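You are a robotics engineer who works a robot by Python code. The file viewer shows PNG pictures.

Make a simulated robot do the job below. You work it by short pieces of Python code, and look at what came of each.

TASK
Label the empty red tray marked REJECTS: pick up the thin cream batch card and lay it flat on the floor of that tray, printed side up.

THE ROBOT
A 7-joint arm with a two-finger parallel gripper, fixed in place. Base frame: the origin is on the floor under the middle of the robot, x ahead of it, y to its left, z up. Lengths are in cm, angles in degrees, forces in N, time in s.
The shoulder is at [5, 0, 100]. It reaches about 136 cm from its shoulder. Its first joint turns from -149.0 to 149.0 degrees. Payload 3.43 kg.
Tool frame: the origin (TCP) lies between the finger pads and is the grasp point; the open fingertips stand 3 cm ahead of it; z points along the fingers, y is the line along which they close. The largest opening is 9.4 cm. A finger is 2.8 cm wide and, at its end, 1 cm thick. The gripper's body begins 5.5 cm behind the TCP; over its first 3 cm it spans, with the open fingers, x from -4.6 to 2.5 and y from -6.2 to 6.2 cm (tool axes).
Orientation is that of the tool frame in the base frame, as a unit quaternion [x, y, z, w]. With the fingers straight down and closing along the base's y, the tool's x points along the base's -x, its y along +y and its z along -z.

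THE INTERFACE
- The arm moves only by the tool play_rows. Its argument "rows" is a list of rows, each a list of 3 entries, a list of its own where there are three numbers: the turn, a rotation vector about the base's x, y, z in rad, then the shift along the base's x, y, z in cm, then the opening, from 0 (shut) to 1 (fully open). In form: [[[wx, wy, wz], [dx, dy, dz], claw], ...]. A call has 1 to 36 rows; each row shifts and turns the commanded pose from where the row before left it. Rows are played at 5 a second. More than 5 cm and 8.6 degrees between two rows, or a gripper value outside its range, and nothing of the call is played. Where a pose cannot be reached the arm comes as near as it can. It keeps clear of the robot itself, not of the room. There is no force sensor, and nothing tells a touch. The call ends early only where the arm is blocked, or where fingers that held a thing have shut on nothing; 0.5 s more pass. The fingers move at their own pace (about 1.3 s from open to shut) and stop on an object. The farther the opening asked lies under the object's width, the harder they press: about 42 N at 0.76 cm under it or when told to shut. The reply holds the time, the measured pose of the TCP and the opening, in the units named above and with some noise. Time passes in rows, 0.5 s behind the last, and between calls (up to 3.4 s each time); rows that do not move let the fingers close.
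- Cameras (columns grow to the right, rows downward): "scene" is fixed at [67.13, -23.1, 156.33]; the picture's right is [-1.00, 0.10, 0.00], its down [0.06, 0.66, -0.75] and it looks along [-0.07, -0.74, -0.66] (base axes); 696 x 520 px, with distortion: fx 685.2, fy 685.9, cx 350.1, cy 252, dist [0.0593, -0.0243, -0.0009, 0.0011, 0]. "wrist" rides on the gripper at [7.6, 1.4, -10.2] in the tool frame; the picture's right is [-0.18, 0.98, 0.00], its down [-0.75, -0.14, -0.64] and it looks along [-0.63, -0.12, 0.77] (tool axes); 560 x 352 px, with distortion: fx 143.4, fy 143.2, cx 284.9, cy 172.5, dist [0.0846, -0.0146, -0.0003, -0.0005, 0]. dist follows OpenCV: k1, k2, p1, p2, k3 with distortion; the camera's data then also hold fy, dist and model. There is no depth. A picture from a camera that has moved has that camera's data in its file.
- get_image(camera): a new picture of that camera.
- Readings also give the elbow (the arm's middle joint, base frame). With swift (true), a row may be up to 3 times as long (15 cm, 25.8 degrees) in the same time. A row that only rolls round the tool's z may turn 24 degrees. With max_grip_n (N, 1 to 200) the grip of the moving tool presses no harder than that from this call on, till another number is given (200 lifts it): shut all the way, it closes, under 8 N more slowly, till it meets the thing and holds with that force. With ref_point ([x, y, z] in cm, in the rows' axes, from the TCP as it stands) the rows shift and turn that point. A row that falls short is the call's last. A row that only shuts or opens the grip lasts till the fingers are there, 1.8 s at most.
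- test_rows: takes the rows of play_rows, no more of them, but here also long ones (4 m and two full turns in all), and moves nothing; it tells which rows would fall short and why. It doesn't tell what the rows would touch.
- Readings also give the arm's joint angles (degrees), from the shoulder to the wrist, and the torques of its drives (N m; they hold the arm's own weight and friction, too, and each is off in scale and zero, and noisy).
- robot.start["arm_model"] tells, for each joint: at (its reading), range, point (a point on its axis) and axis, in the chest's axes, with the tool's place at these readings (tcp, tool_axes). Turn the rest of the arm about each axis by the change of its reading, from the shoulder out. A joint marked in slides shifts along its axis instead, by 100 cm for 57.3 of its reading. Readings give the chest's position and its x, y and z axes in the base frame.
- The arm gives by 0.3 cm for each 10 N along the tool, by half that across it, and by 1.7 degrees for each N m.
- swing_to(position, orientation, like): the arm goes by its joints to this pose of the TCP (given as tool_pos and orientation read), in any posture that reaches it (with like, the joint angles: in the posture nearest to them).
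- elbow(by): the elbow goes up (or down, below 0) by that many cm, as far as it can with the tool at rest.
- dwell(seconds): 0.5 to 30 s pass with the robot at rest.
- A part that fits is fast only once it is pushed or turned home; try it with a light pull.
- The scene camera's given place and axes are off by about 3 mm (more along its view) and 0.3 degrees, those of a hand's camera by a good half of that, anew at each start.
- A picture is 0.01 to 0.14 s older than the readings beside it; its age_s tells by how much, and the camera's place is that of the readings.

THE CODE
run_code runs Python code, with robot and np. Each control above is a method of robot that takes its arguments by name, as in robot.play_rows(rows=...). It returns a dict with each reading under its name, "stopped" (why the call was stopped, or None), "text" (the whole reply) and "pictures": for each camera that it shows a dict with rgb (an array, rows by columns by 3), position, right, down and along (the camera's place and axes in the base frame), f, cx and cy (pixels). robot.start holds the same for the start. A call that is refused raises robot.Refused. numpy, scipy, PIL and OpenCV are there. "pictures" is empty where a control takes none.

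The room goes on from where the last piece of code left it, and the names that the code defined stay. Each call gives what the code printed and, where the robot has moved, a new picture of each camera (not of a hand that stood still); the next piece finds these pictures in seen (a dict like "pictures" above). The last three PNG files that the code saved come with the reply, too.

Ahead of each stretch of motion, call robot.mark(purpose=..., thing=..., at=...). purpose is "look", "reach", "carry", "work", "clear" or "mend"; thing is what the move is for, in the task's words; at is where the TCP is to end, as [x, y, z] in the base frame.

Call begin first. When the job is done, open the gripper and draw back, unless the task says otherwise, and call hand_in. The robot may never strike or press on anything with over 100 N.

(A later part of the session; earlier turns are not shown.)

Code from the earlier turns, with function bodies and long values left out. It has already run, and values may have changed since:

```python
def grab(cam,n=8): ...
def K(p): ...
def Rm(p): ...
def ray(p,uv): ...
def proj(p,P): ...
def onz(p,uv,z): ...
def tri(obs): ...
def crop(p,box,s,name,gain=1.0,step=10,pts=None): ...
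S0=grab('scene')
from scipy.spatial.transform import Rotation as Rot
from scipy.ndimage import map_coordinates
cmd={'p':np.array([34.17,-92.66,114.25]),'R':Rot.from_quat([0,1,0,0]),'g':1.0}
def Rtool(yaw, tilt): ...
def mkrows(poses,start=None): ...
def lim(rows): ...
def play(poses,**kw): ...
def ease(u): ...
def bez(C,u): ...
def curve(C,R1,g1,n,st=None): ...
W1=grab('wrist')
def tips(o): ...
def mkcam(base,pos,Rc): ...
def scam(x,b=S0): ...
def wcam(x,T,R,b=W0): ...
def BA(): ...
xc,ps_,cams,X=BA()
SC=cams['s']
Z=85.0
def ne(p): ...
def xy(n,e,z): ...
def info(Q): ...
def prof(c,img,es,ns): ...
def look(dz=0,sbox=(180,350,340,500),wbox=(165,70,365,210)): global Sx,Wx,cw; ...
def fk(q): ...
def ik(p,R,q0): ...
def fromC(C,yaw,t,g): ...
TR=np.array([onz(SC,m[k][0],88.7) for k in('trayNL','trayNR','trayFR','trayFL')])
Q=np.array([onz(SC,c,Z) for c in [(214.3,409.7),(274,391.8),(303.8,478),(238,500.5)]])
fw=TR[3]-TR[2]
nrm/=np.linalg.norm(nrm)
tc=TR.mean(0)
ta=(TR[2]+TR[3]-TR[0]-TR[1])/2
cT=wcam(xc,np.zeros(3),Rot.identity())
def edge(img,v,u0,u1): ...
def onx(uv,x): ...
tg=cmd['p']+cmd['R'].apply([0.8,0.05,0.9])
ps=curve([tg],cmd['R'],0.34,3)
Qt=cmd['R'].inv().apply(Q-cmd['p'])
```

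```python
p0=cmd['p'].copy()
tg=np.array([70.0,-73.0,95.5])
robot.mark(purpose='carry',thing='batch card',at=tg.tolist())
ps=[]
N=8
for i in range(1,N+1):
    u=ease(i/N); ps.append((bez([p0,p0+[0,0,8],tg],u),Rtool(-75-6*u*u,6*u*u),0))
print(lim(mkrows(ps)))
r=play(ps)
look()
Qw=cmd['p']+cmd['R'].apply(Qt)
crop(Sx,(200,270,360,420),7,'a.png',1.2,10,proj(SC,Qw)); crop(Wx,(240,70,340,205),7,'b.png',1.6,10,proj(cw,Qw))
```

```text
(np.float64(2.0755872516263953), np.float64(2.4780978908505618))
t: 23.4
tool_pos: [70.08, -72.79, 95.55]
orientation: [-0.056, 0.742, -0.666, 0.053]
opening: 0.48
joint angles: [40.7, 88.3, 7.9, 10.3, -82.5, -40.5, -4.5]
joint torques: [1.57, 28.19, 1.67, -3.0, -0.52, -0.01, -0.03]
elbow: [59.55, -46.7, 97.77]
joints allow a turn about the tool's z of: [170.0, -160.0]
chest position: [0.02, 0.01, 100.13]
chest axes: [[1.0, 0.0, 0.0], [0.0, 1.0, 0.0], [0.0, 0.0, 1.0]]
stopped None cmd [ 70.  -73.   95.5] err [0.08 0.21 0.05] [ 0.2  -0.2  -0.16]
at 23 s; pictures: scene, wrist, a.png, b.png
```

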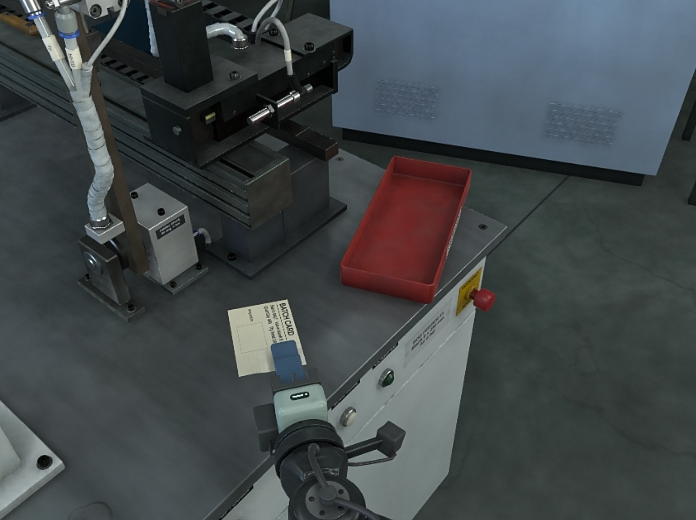

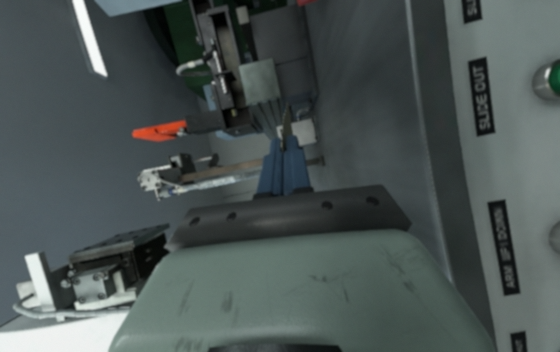

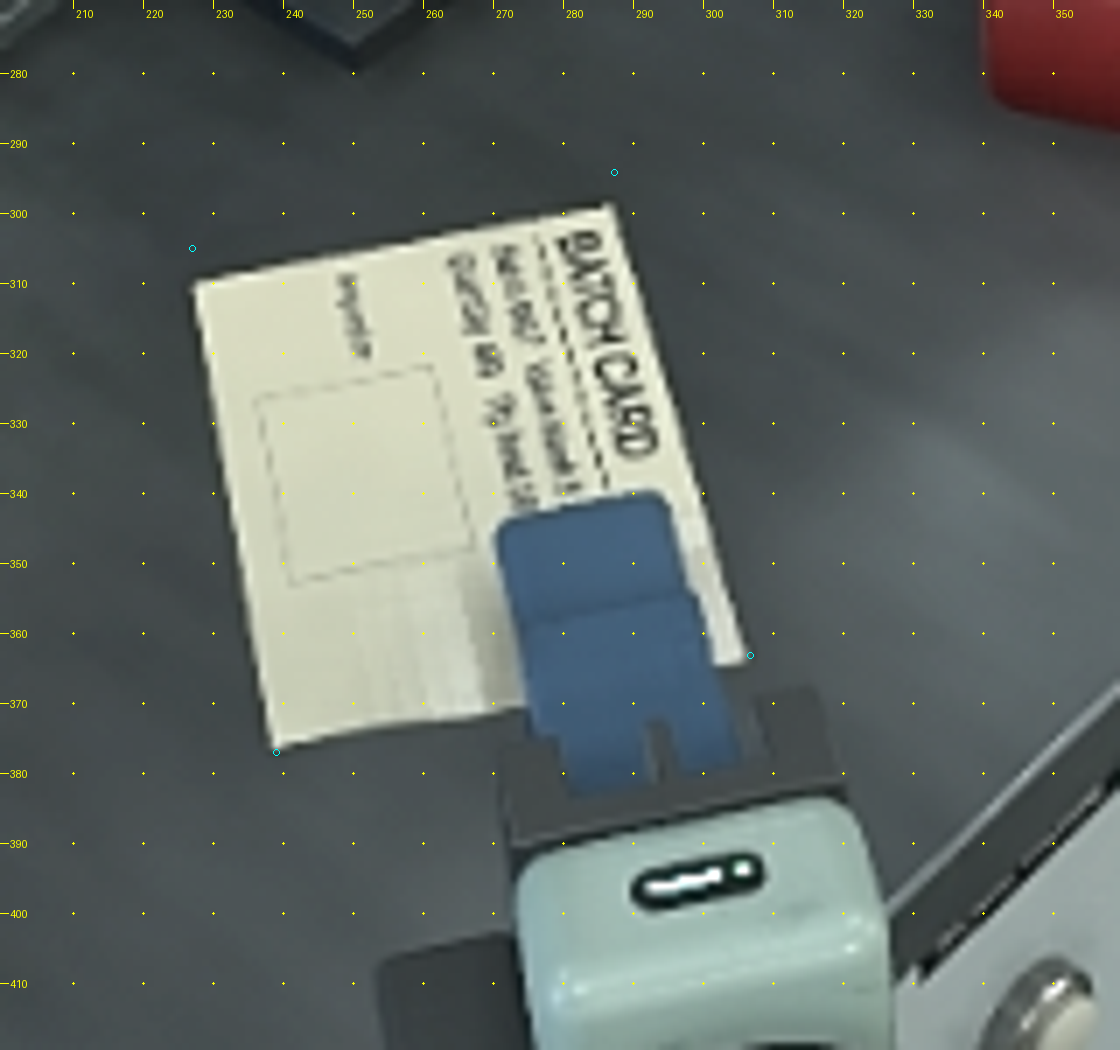

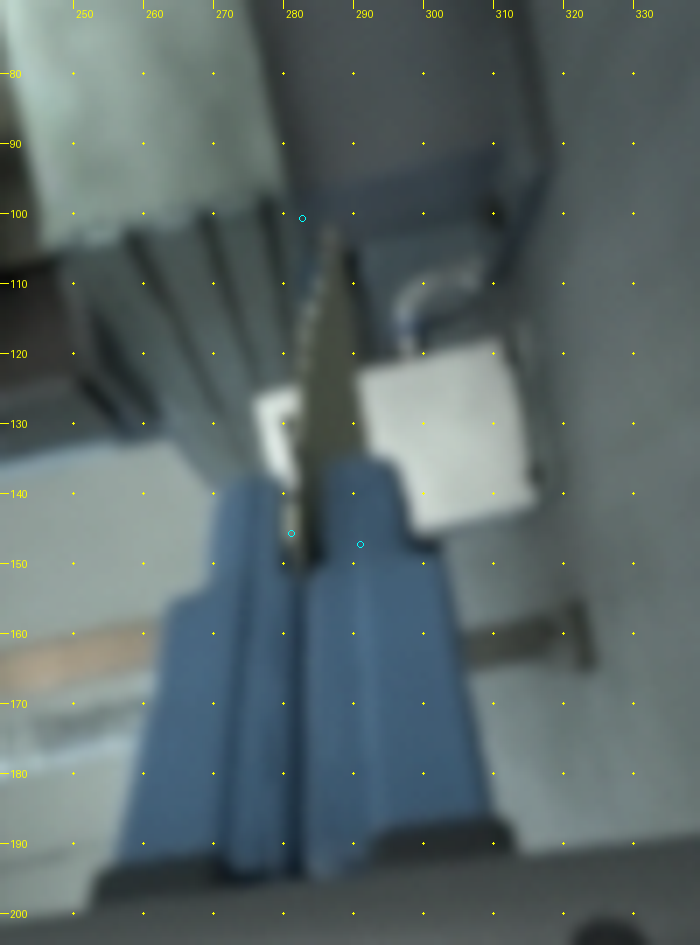

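```python
Xf,res=tri([(SC,(287.3,298.5)),(cw,(286.8,101))]); print(cmd['R'].inv().apply(Xf-cmd['p']),res)
Qt[:2,1]=0.75
hd=np.array([np.cos(np.radians(-113)),np.sin(np.radians(-113)),0]); wd=Rtool(-113,0).apply([1,0,0])
def tray(s,w,z): return np.array([50.15,-107.39,0])+s*hd+w*wd+[0,0,z]
def sw(p): p=np.atleast_2d(p)-[50.15,-107.39,0]; return np.c_[p@hd,p@wd,p[:,2]]
Rp=Rtool(-113,30); tg=tray(6.2,0,85.45)-Rp.apply([-1.65,0.7,12.5]); p0=cmd['p'].copy()
ps=[];N=16
for i in range(1,N+1):
    u=ease(i/N); ps.append((bez([p0,[58,-83,99],tg+[0,0,6.5],tg],u),Rtool(-81-32*ease(min(1,i/N*1.25)),6+24*u),0))
for p,R,g in ps: 
    c=p+R.apply(Qt); b=p+R.apply([[0,6.2,-5.5]]); print(sw(c[0]),sw(b),ne(c)[:,0].max().round(1))
print(lim(mkrows(ps)),robot.test_rows(rows=mkrows(ps))['text'])
robot.mark(purpose='carry',thing='batch card',at=tg.tolist())
r=play(ps)
look()
Qw=cmd['p']+cmd['R'].apply(Qt)
crop(Sx,(330,150,480,300),7,'a.png',1.2,10,proj(SC,Qw)); crop(Wx,(230,50,370,205),7,'b.png',1.4,10,proj(cw,Qw))
```

```text
[ 2.09  0.57 12.33] [array([-0.1,  0. ]), array([-0. , -0.1])]
[[-31.28 -15.7   93.51]] [[-44.18  -1.39  90.05]] 14.1
[[-29.65 -14.83  93.66]] [[-42.97  -0.86  90.45]] 13.9
[[-27.07 -13.57  93.85]] [[-41.01  -0.12  91.02]] 13.7
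[[-23.67 -12.07  94.01]] [[-38.35   0.66  91.68]] 13.6
[[-19.62 -10.49  94.07]] [[-35.1    1.37  92.34]] 13.6
[[-15.16  -8.95  93.97]] [[-31.41   1.91  92.9 ]] 13.9
[[-10.56  -7.55  93.65]] [[-27.51   2.24  93.29]] 14.3
[[-6.13 -6.35 93.08]] [[-23.67   2.34  93.46]] 14.8
[[-2.16 -5.38 92.26]] [[-20.15   2.27  93.37]] 15.4
[[ 1.11 -4.65 91.21]] [[-17.18   2.09  93.03]] 16.0
[[ 3.54 -4.15 90.  ]] [[-14.92   1.88  92.47]] 16.4
[[ 5.11 -3.87 88.71]] [[-13.4    1.71  91.77]] 16.7
[[ 5.9  -3.81 87.46]] [[-12.55   1.66  91.03]] 17.0
[[ 6.17 -3.82 86.41]] [[-12.21   1.65  90.35]] 17.1
[[ 6.19 -3.82 85.68]] [[-12.13   1.65  89.87]] 17.1
[[ 6.16 -3.82 85.41]] [[-12.14   1.65  89.69]] 17.1
(np.float64(4.323991706093659), np.float64(4.248656880442545)) every row is in reach
t: 26.9
tool_pos: [50.21, -102.91, 92.37]
orientation: [0.172, 0.848, -0.491, -0.099]
opening: 0.48
joint angles: [59.2, 91.3, 13.6, 15.7, -53.9, -59.9, -21.3]
joint torques: [2.63, 33.89, 3.18, -2.08, -0.72, 0.22, -0.18]
elbow: [51.81, -78.24, 102.07]
joints allow a turn about the tool's z of: [190.0, -150.0]
chest position: [0.02, 0.01, 100.13]
chest axes: [[1.0, 0.0, 0.0], [0.0, 1.0, 0.0], [0.0, 0.0, 1.0]]
stopped None cmd [  50.3  -102.81   92.31] err [-0.09 -0.1   0.06] [-0.14 -0.    0.1 ]
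at 27 s; pictures: scene, wrist, a.png, b.png
```

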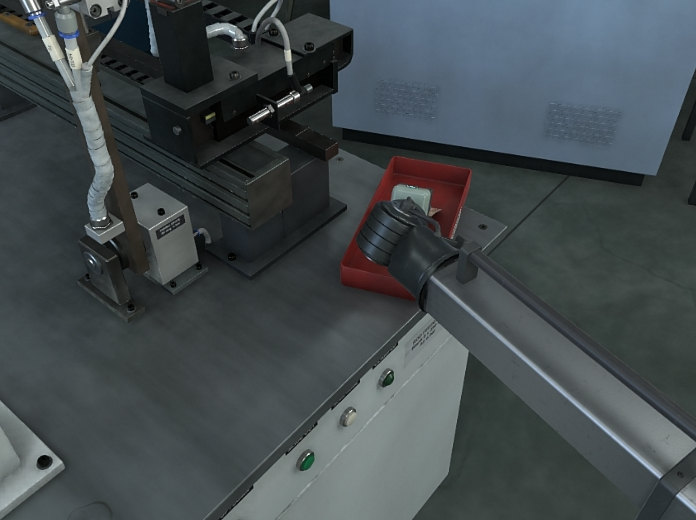

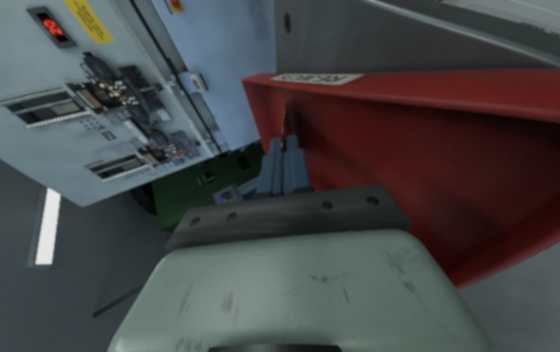

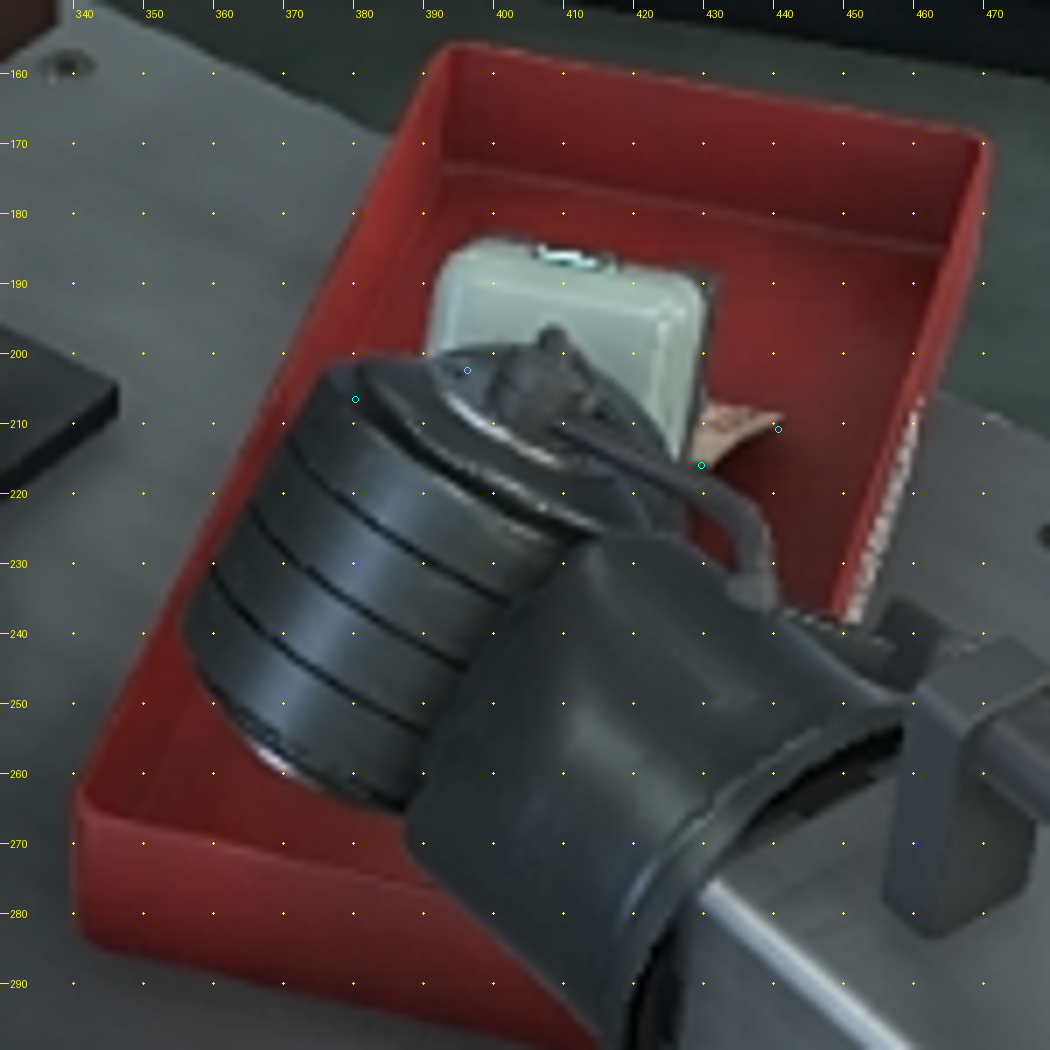

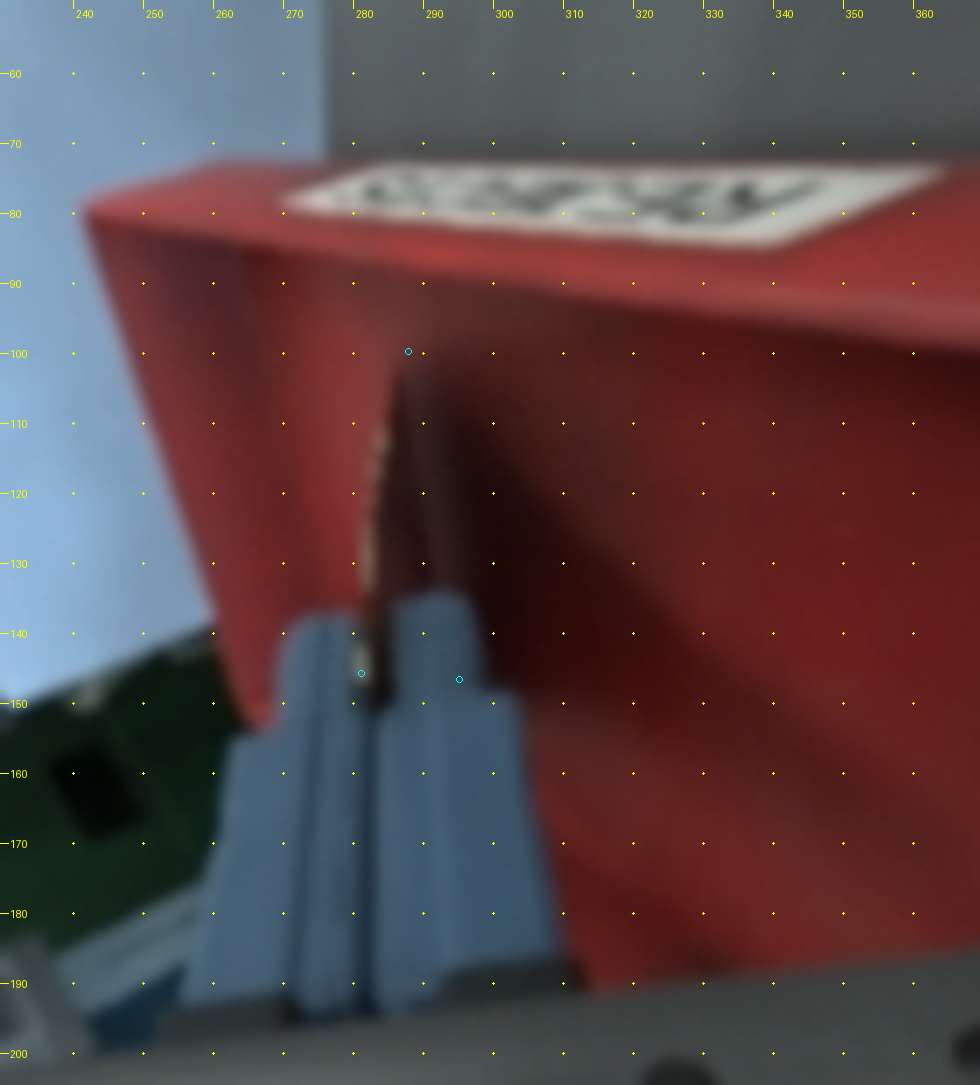

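```python
g=0.48; pn=np.array([0,g*4.7-0.2,-0.25])
a0=sw(cmd['p']+cmd['R'].apply(pn))[0]; print(a0)
a1=np.array([6.1-12.7*np.cos(np.radians(18)),a0[1],85.3+12.7*np.sin(np.radians(18))])
ps=[(cmd['p'].copy(),cmd['R'],g)]
N=7
for i in range(1,N+1):
    u=ease(i/N); R=Rtool(-113,30+28*u); ps.append((tray(*(a0+(a1-a0)*u))-R.apply(pn),R,g))
pe,Re,_=ps[-1]
for i in range(1,9): ps.append((pe-hd*4.0*ease(i/8),Re,g))
for p,R,_ in ps: print(sw(p+R.apply([[0,2.25,3],[0,3.25,3],[0,4.0,0.7],[0,6.2,-5.5]]))[:,[0,2]].ravel())
print(lim(mkrows(ps)),robot.test_rows(rows=mkrows(ps))['text'])
robot.mark(purpose='carry',thing='batch card',at=ps[-1][0].tolist())
r=play(ps)
look(0,(330,150,480,300),(200,50,370,205))
```

```text
[-5.52  1.65 90.65]
[ -2.8   88.86  -3.3   87.99  -5.67  88.49 -12.14  89.69]
[ -2.88  88.71  -3.4   87.85  -5.75  88.42 -12.19  89.79]
[ -3.08  88.32  -3.66  87.51  -5.97  88.23 -12.29  90.05]
[ -3.38  87.81  -4.03  87.06  -6.26  88.   -12.38  90.41]
[ -3.72  87.28  -4.45  86.6   -6.57  87.76 -12.41  90.8 ]
[ -4.06  86.81  -4.85  86.2   -6.85  87.57 -12.37  91.14]
[ -4.32  86.49  -5.15  85.94  -7.05  87.44 -12.31  91.39]
[ -4.42  86.37  -5.27  85.84  -7.12  87.39 -12.27  91.48]
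[ -4.59  86.37  -5.44  85.84  -7.3   87.39 -12.45  91.48]
[ -5.05  86.37  -5.89  85.84  -7.75  87.39 -12.9   91.48]
[ -5.69  86.37  -6.53  85.84  -8.39  87.39 -13.54  91.48]
[ -6.42  86.37  -7.27  85.84  -9.12  87.39 -14.27  91.48]
[ -7.16  86.37  -8.    85.84  -9.86  87.39 -15.01  91.48]
[ -7.8   86.37  -8.64  85.84 -10.5   87.39 -15.65  91.48]
[ -8.25  86.37  -9.1   85.84 -10.95  87.39 -16.1   91.48]
[ -8.42  86.37  -9.27  85.84 -11.12  87.39 -16.27  91.48]
(np.float64(5.959183673469399), np.float64(0.7343750000000087)) every row is in reach
t: 31.2
tool_pos: [51.89, -99.31, 90.21]
orientation: [0.191, 0.942, -0.269, -0.055]
opening: 4.49
joint angles: [60.3, 94.0, 14.3, 16.3, -25.8, -74.9, -34.8]
joint torques: [2.49, 35.5, 4.15, -0.94, -0.17, 0.19, -0.04]
elbow: [51.23, -80.8, 106.73]
joints allow a turn about the tool's z of: [200.0, -130.0]
chest position: [0.02, 0.01, 100.13]
chest axes: [[1.0, 0.0, 0.0], [0.0, 1.0, 0.0], [0.0, 0.0, 1.0]]
stopped None cmd [ 51.8  -99.29  90.1 ] err [ 0.09 -0.02  0.11] [0.13 0.   0.06]
at 31 s; pictures: scene, wrist, a.png, b.png
```

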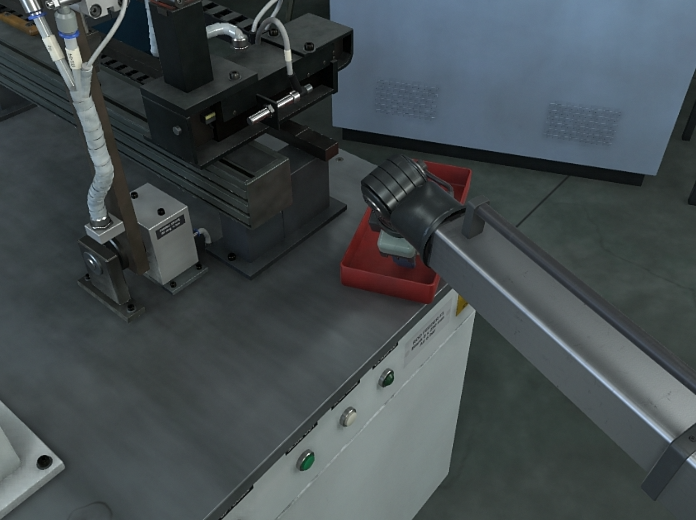

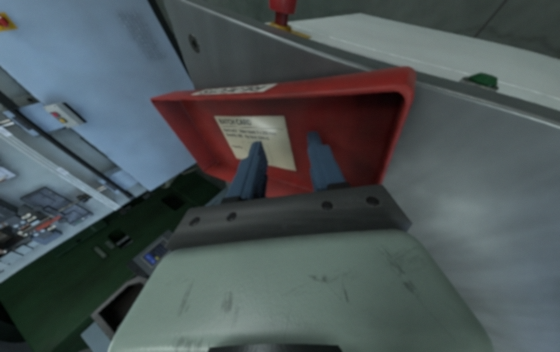

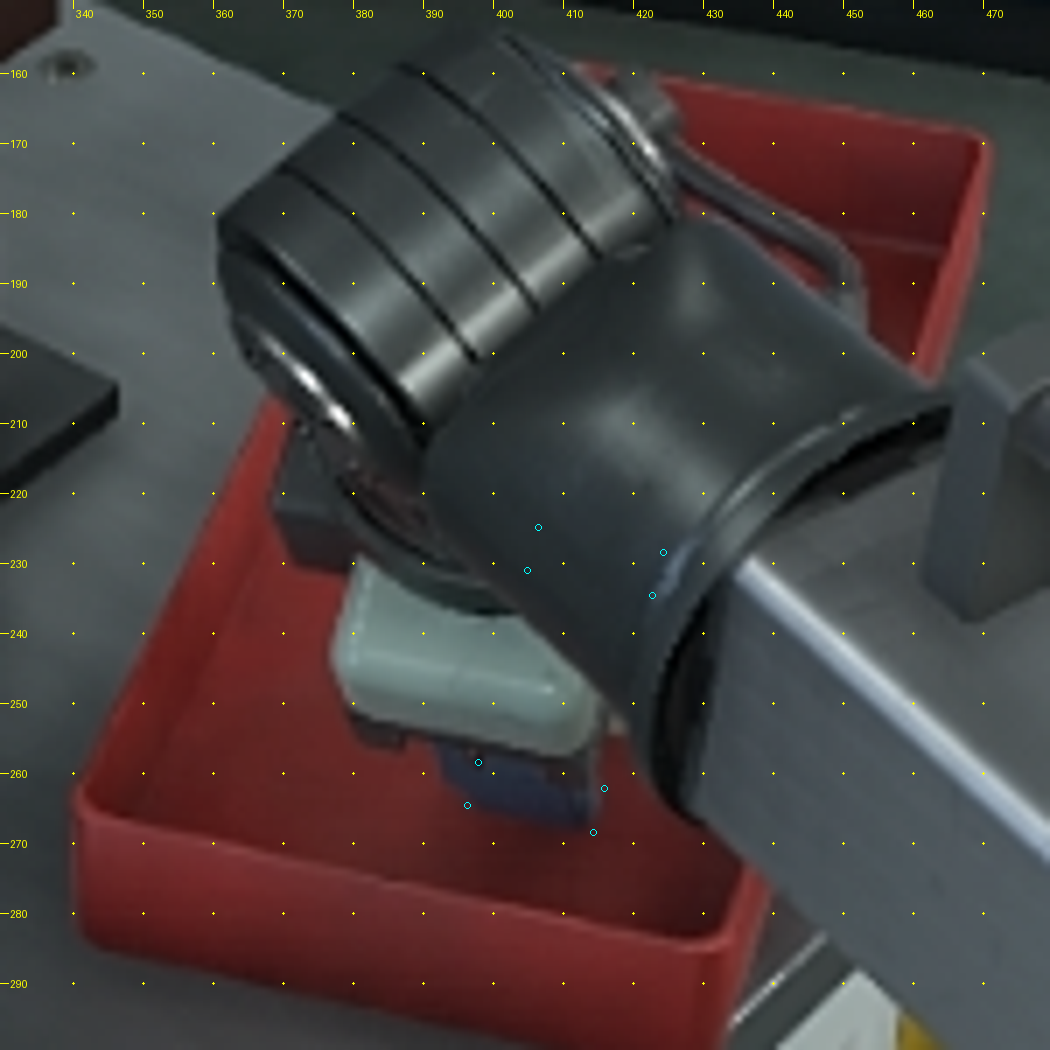

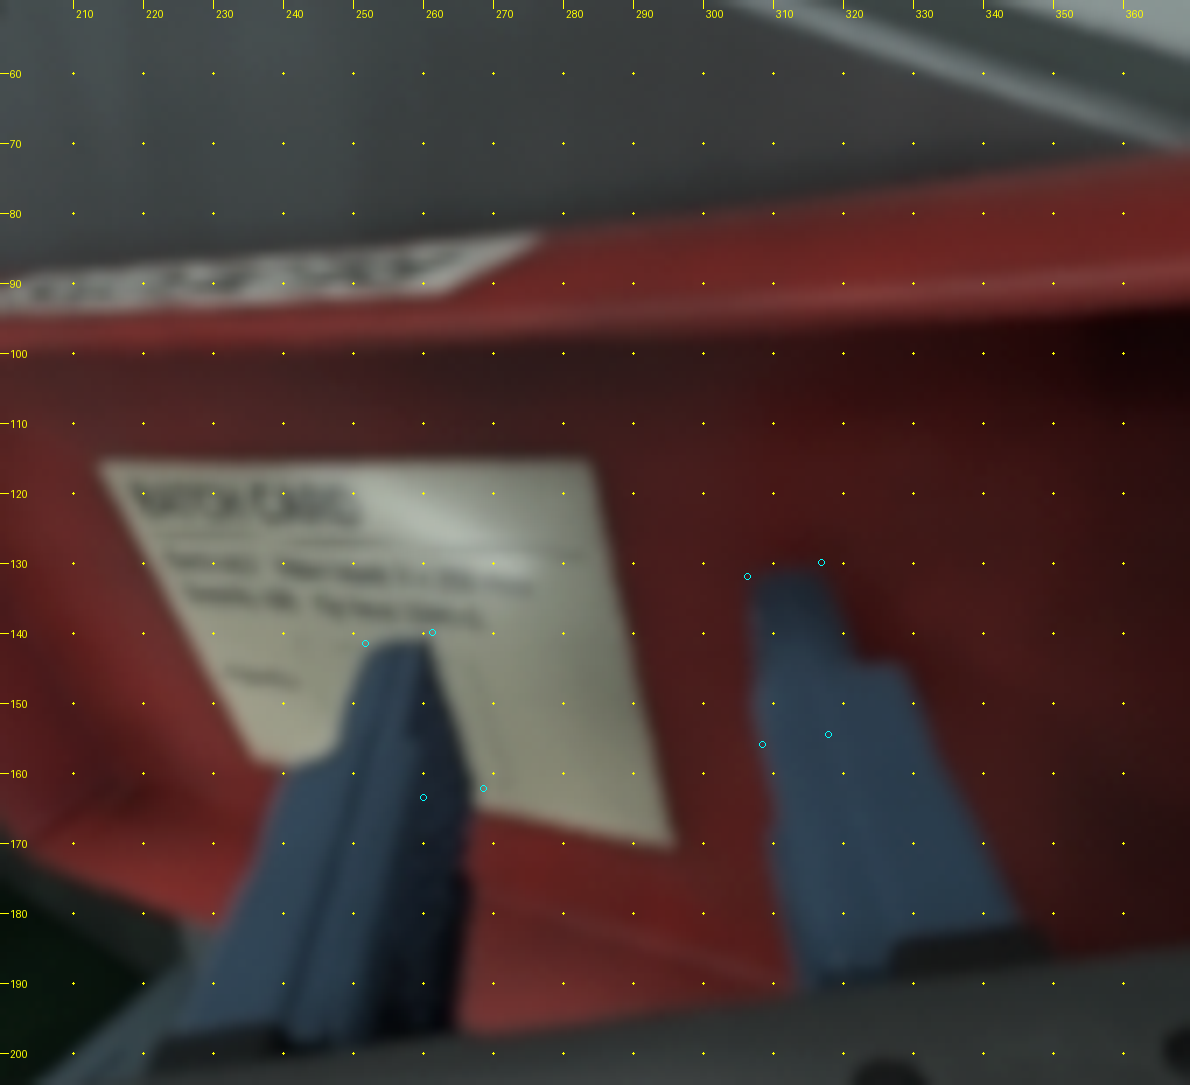

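```python
p0=cmd['p'].copy(); tg=np.array([41,-90,107.])
N=10
ps=[(bez([p0,p0+[0,0,13],tg],ease(i/N)),cmd['R'],0.48 if i<4 else 1) for i in range(1,N+1)]
print(lim(mkrows(ps)))
robot.mark(purpose='clear',thing='batch card',at=tg.tolist())
r=play(ps)
look(0,(330,150,480,310),(150,90,330,220))
```

```text
(np.float64(0.0), np.float64(3.3394690226974872))
t: 33.6
tool_pos: [40.86, -90.08, 106.83]
orientation: [0.191, 0.942, -0.269, -0.054]
opening: 9.4
joint angles: [63.6, 104.9, 11.3, 13.2, -23.7, -83.5, -42.4]
joint torques: [2.81, 29.15, 12.87, 4.73, -0.4, 0.25, 0.01]
elbow: [40.59, -71.61, 121.05]
joints allow a turn about the tool's z of: [210.0, -130.0]
chest position: [0.02, 0.01, 100.13]
chest axes: [[1.0, 0.0, 0.0], [0.0, 1.0, 0.0], [0.0, 0.0, 1.0]]
stopped None cmd [ 41. -90. 107.] err [-0.14 -0.08 -0.17] [ 0.1  -0.11  0.09]
at 34 s; pictures: scene, wrist, a.png, b.png
```

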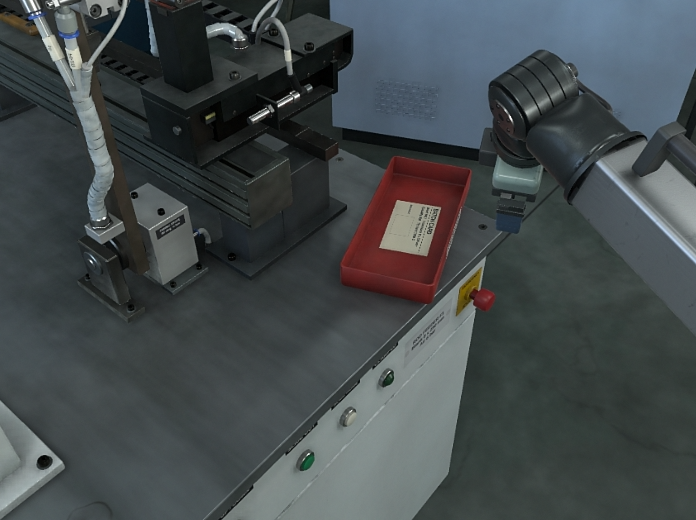

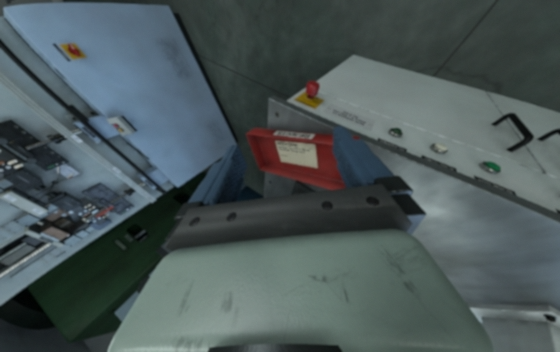

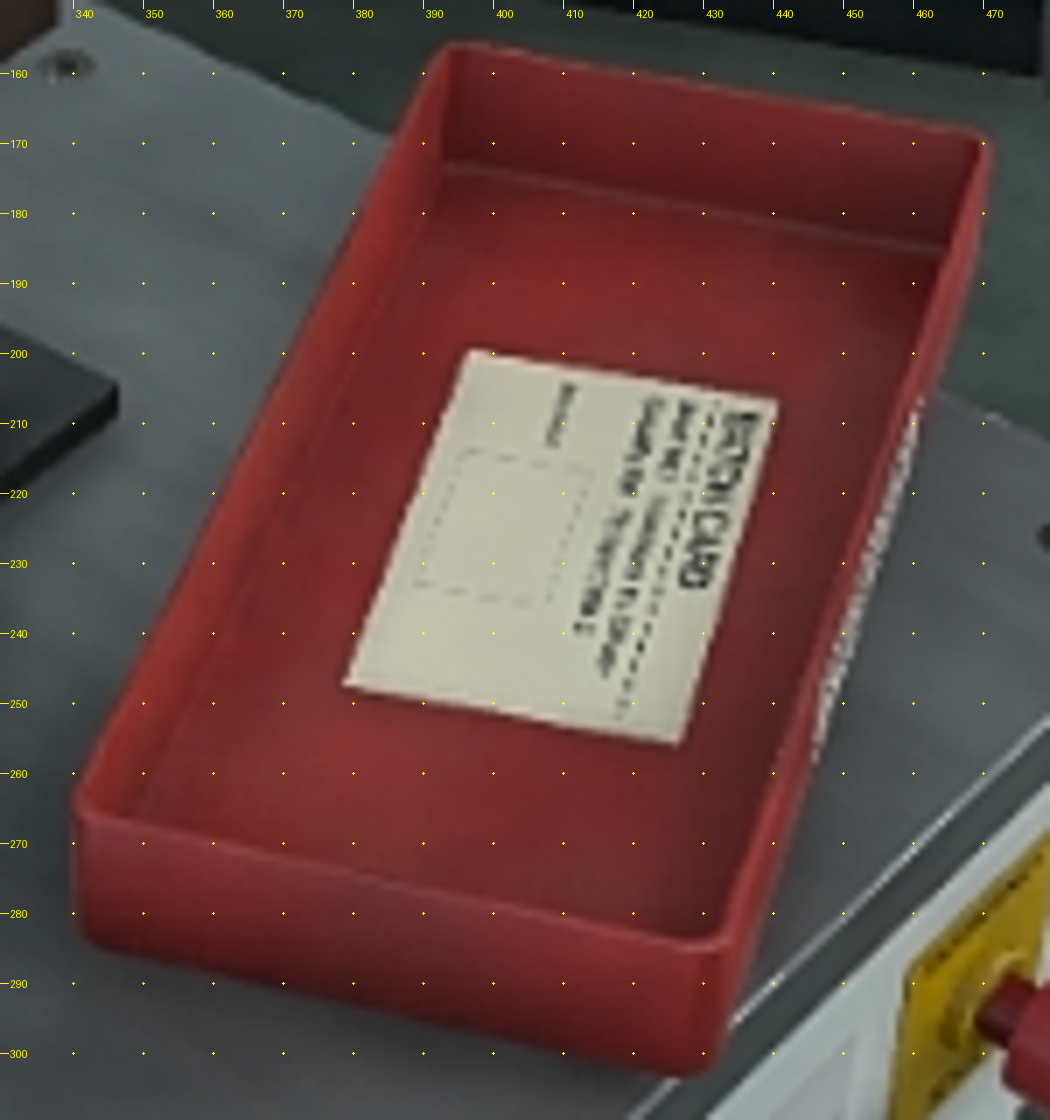

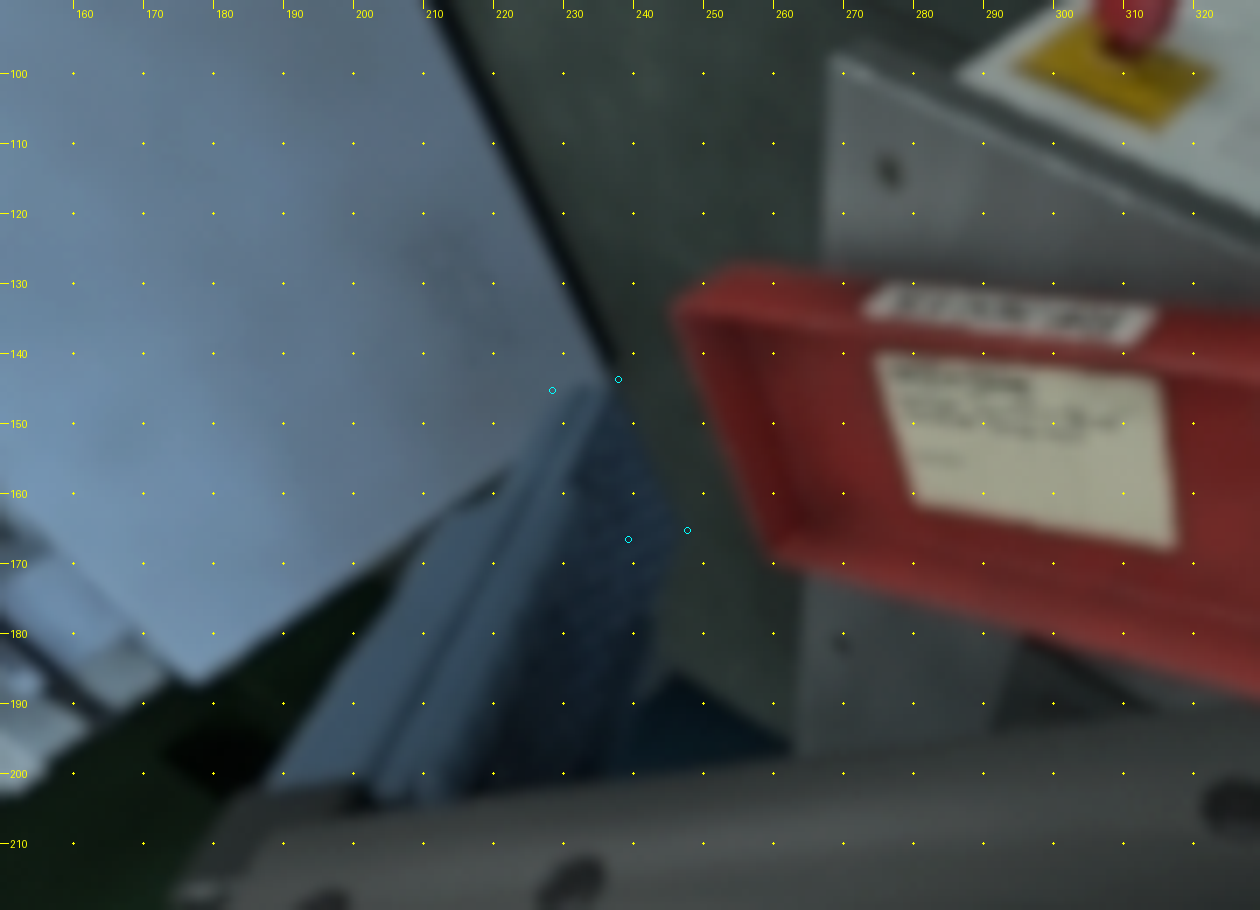

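Request:
hand_in()

```text
Handed in.
```

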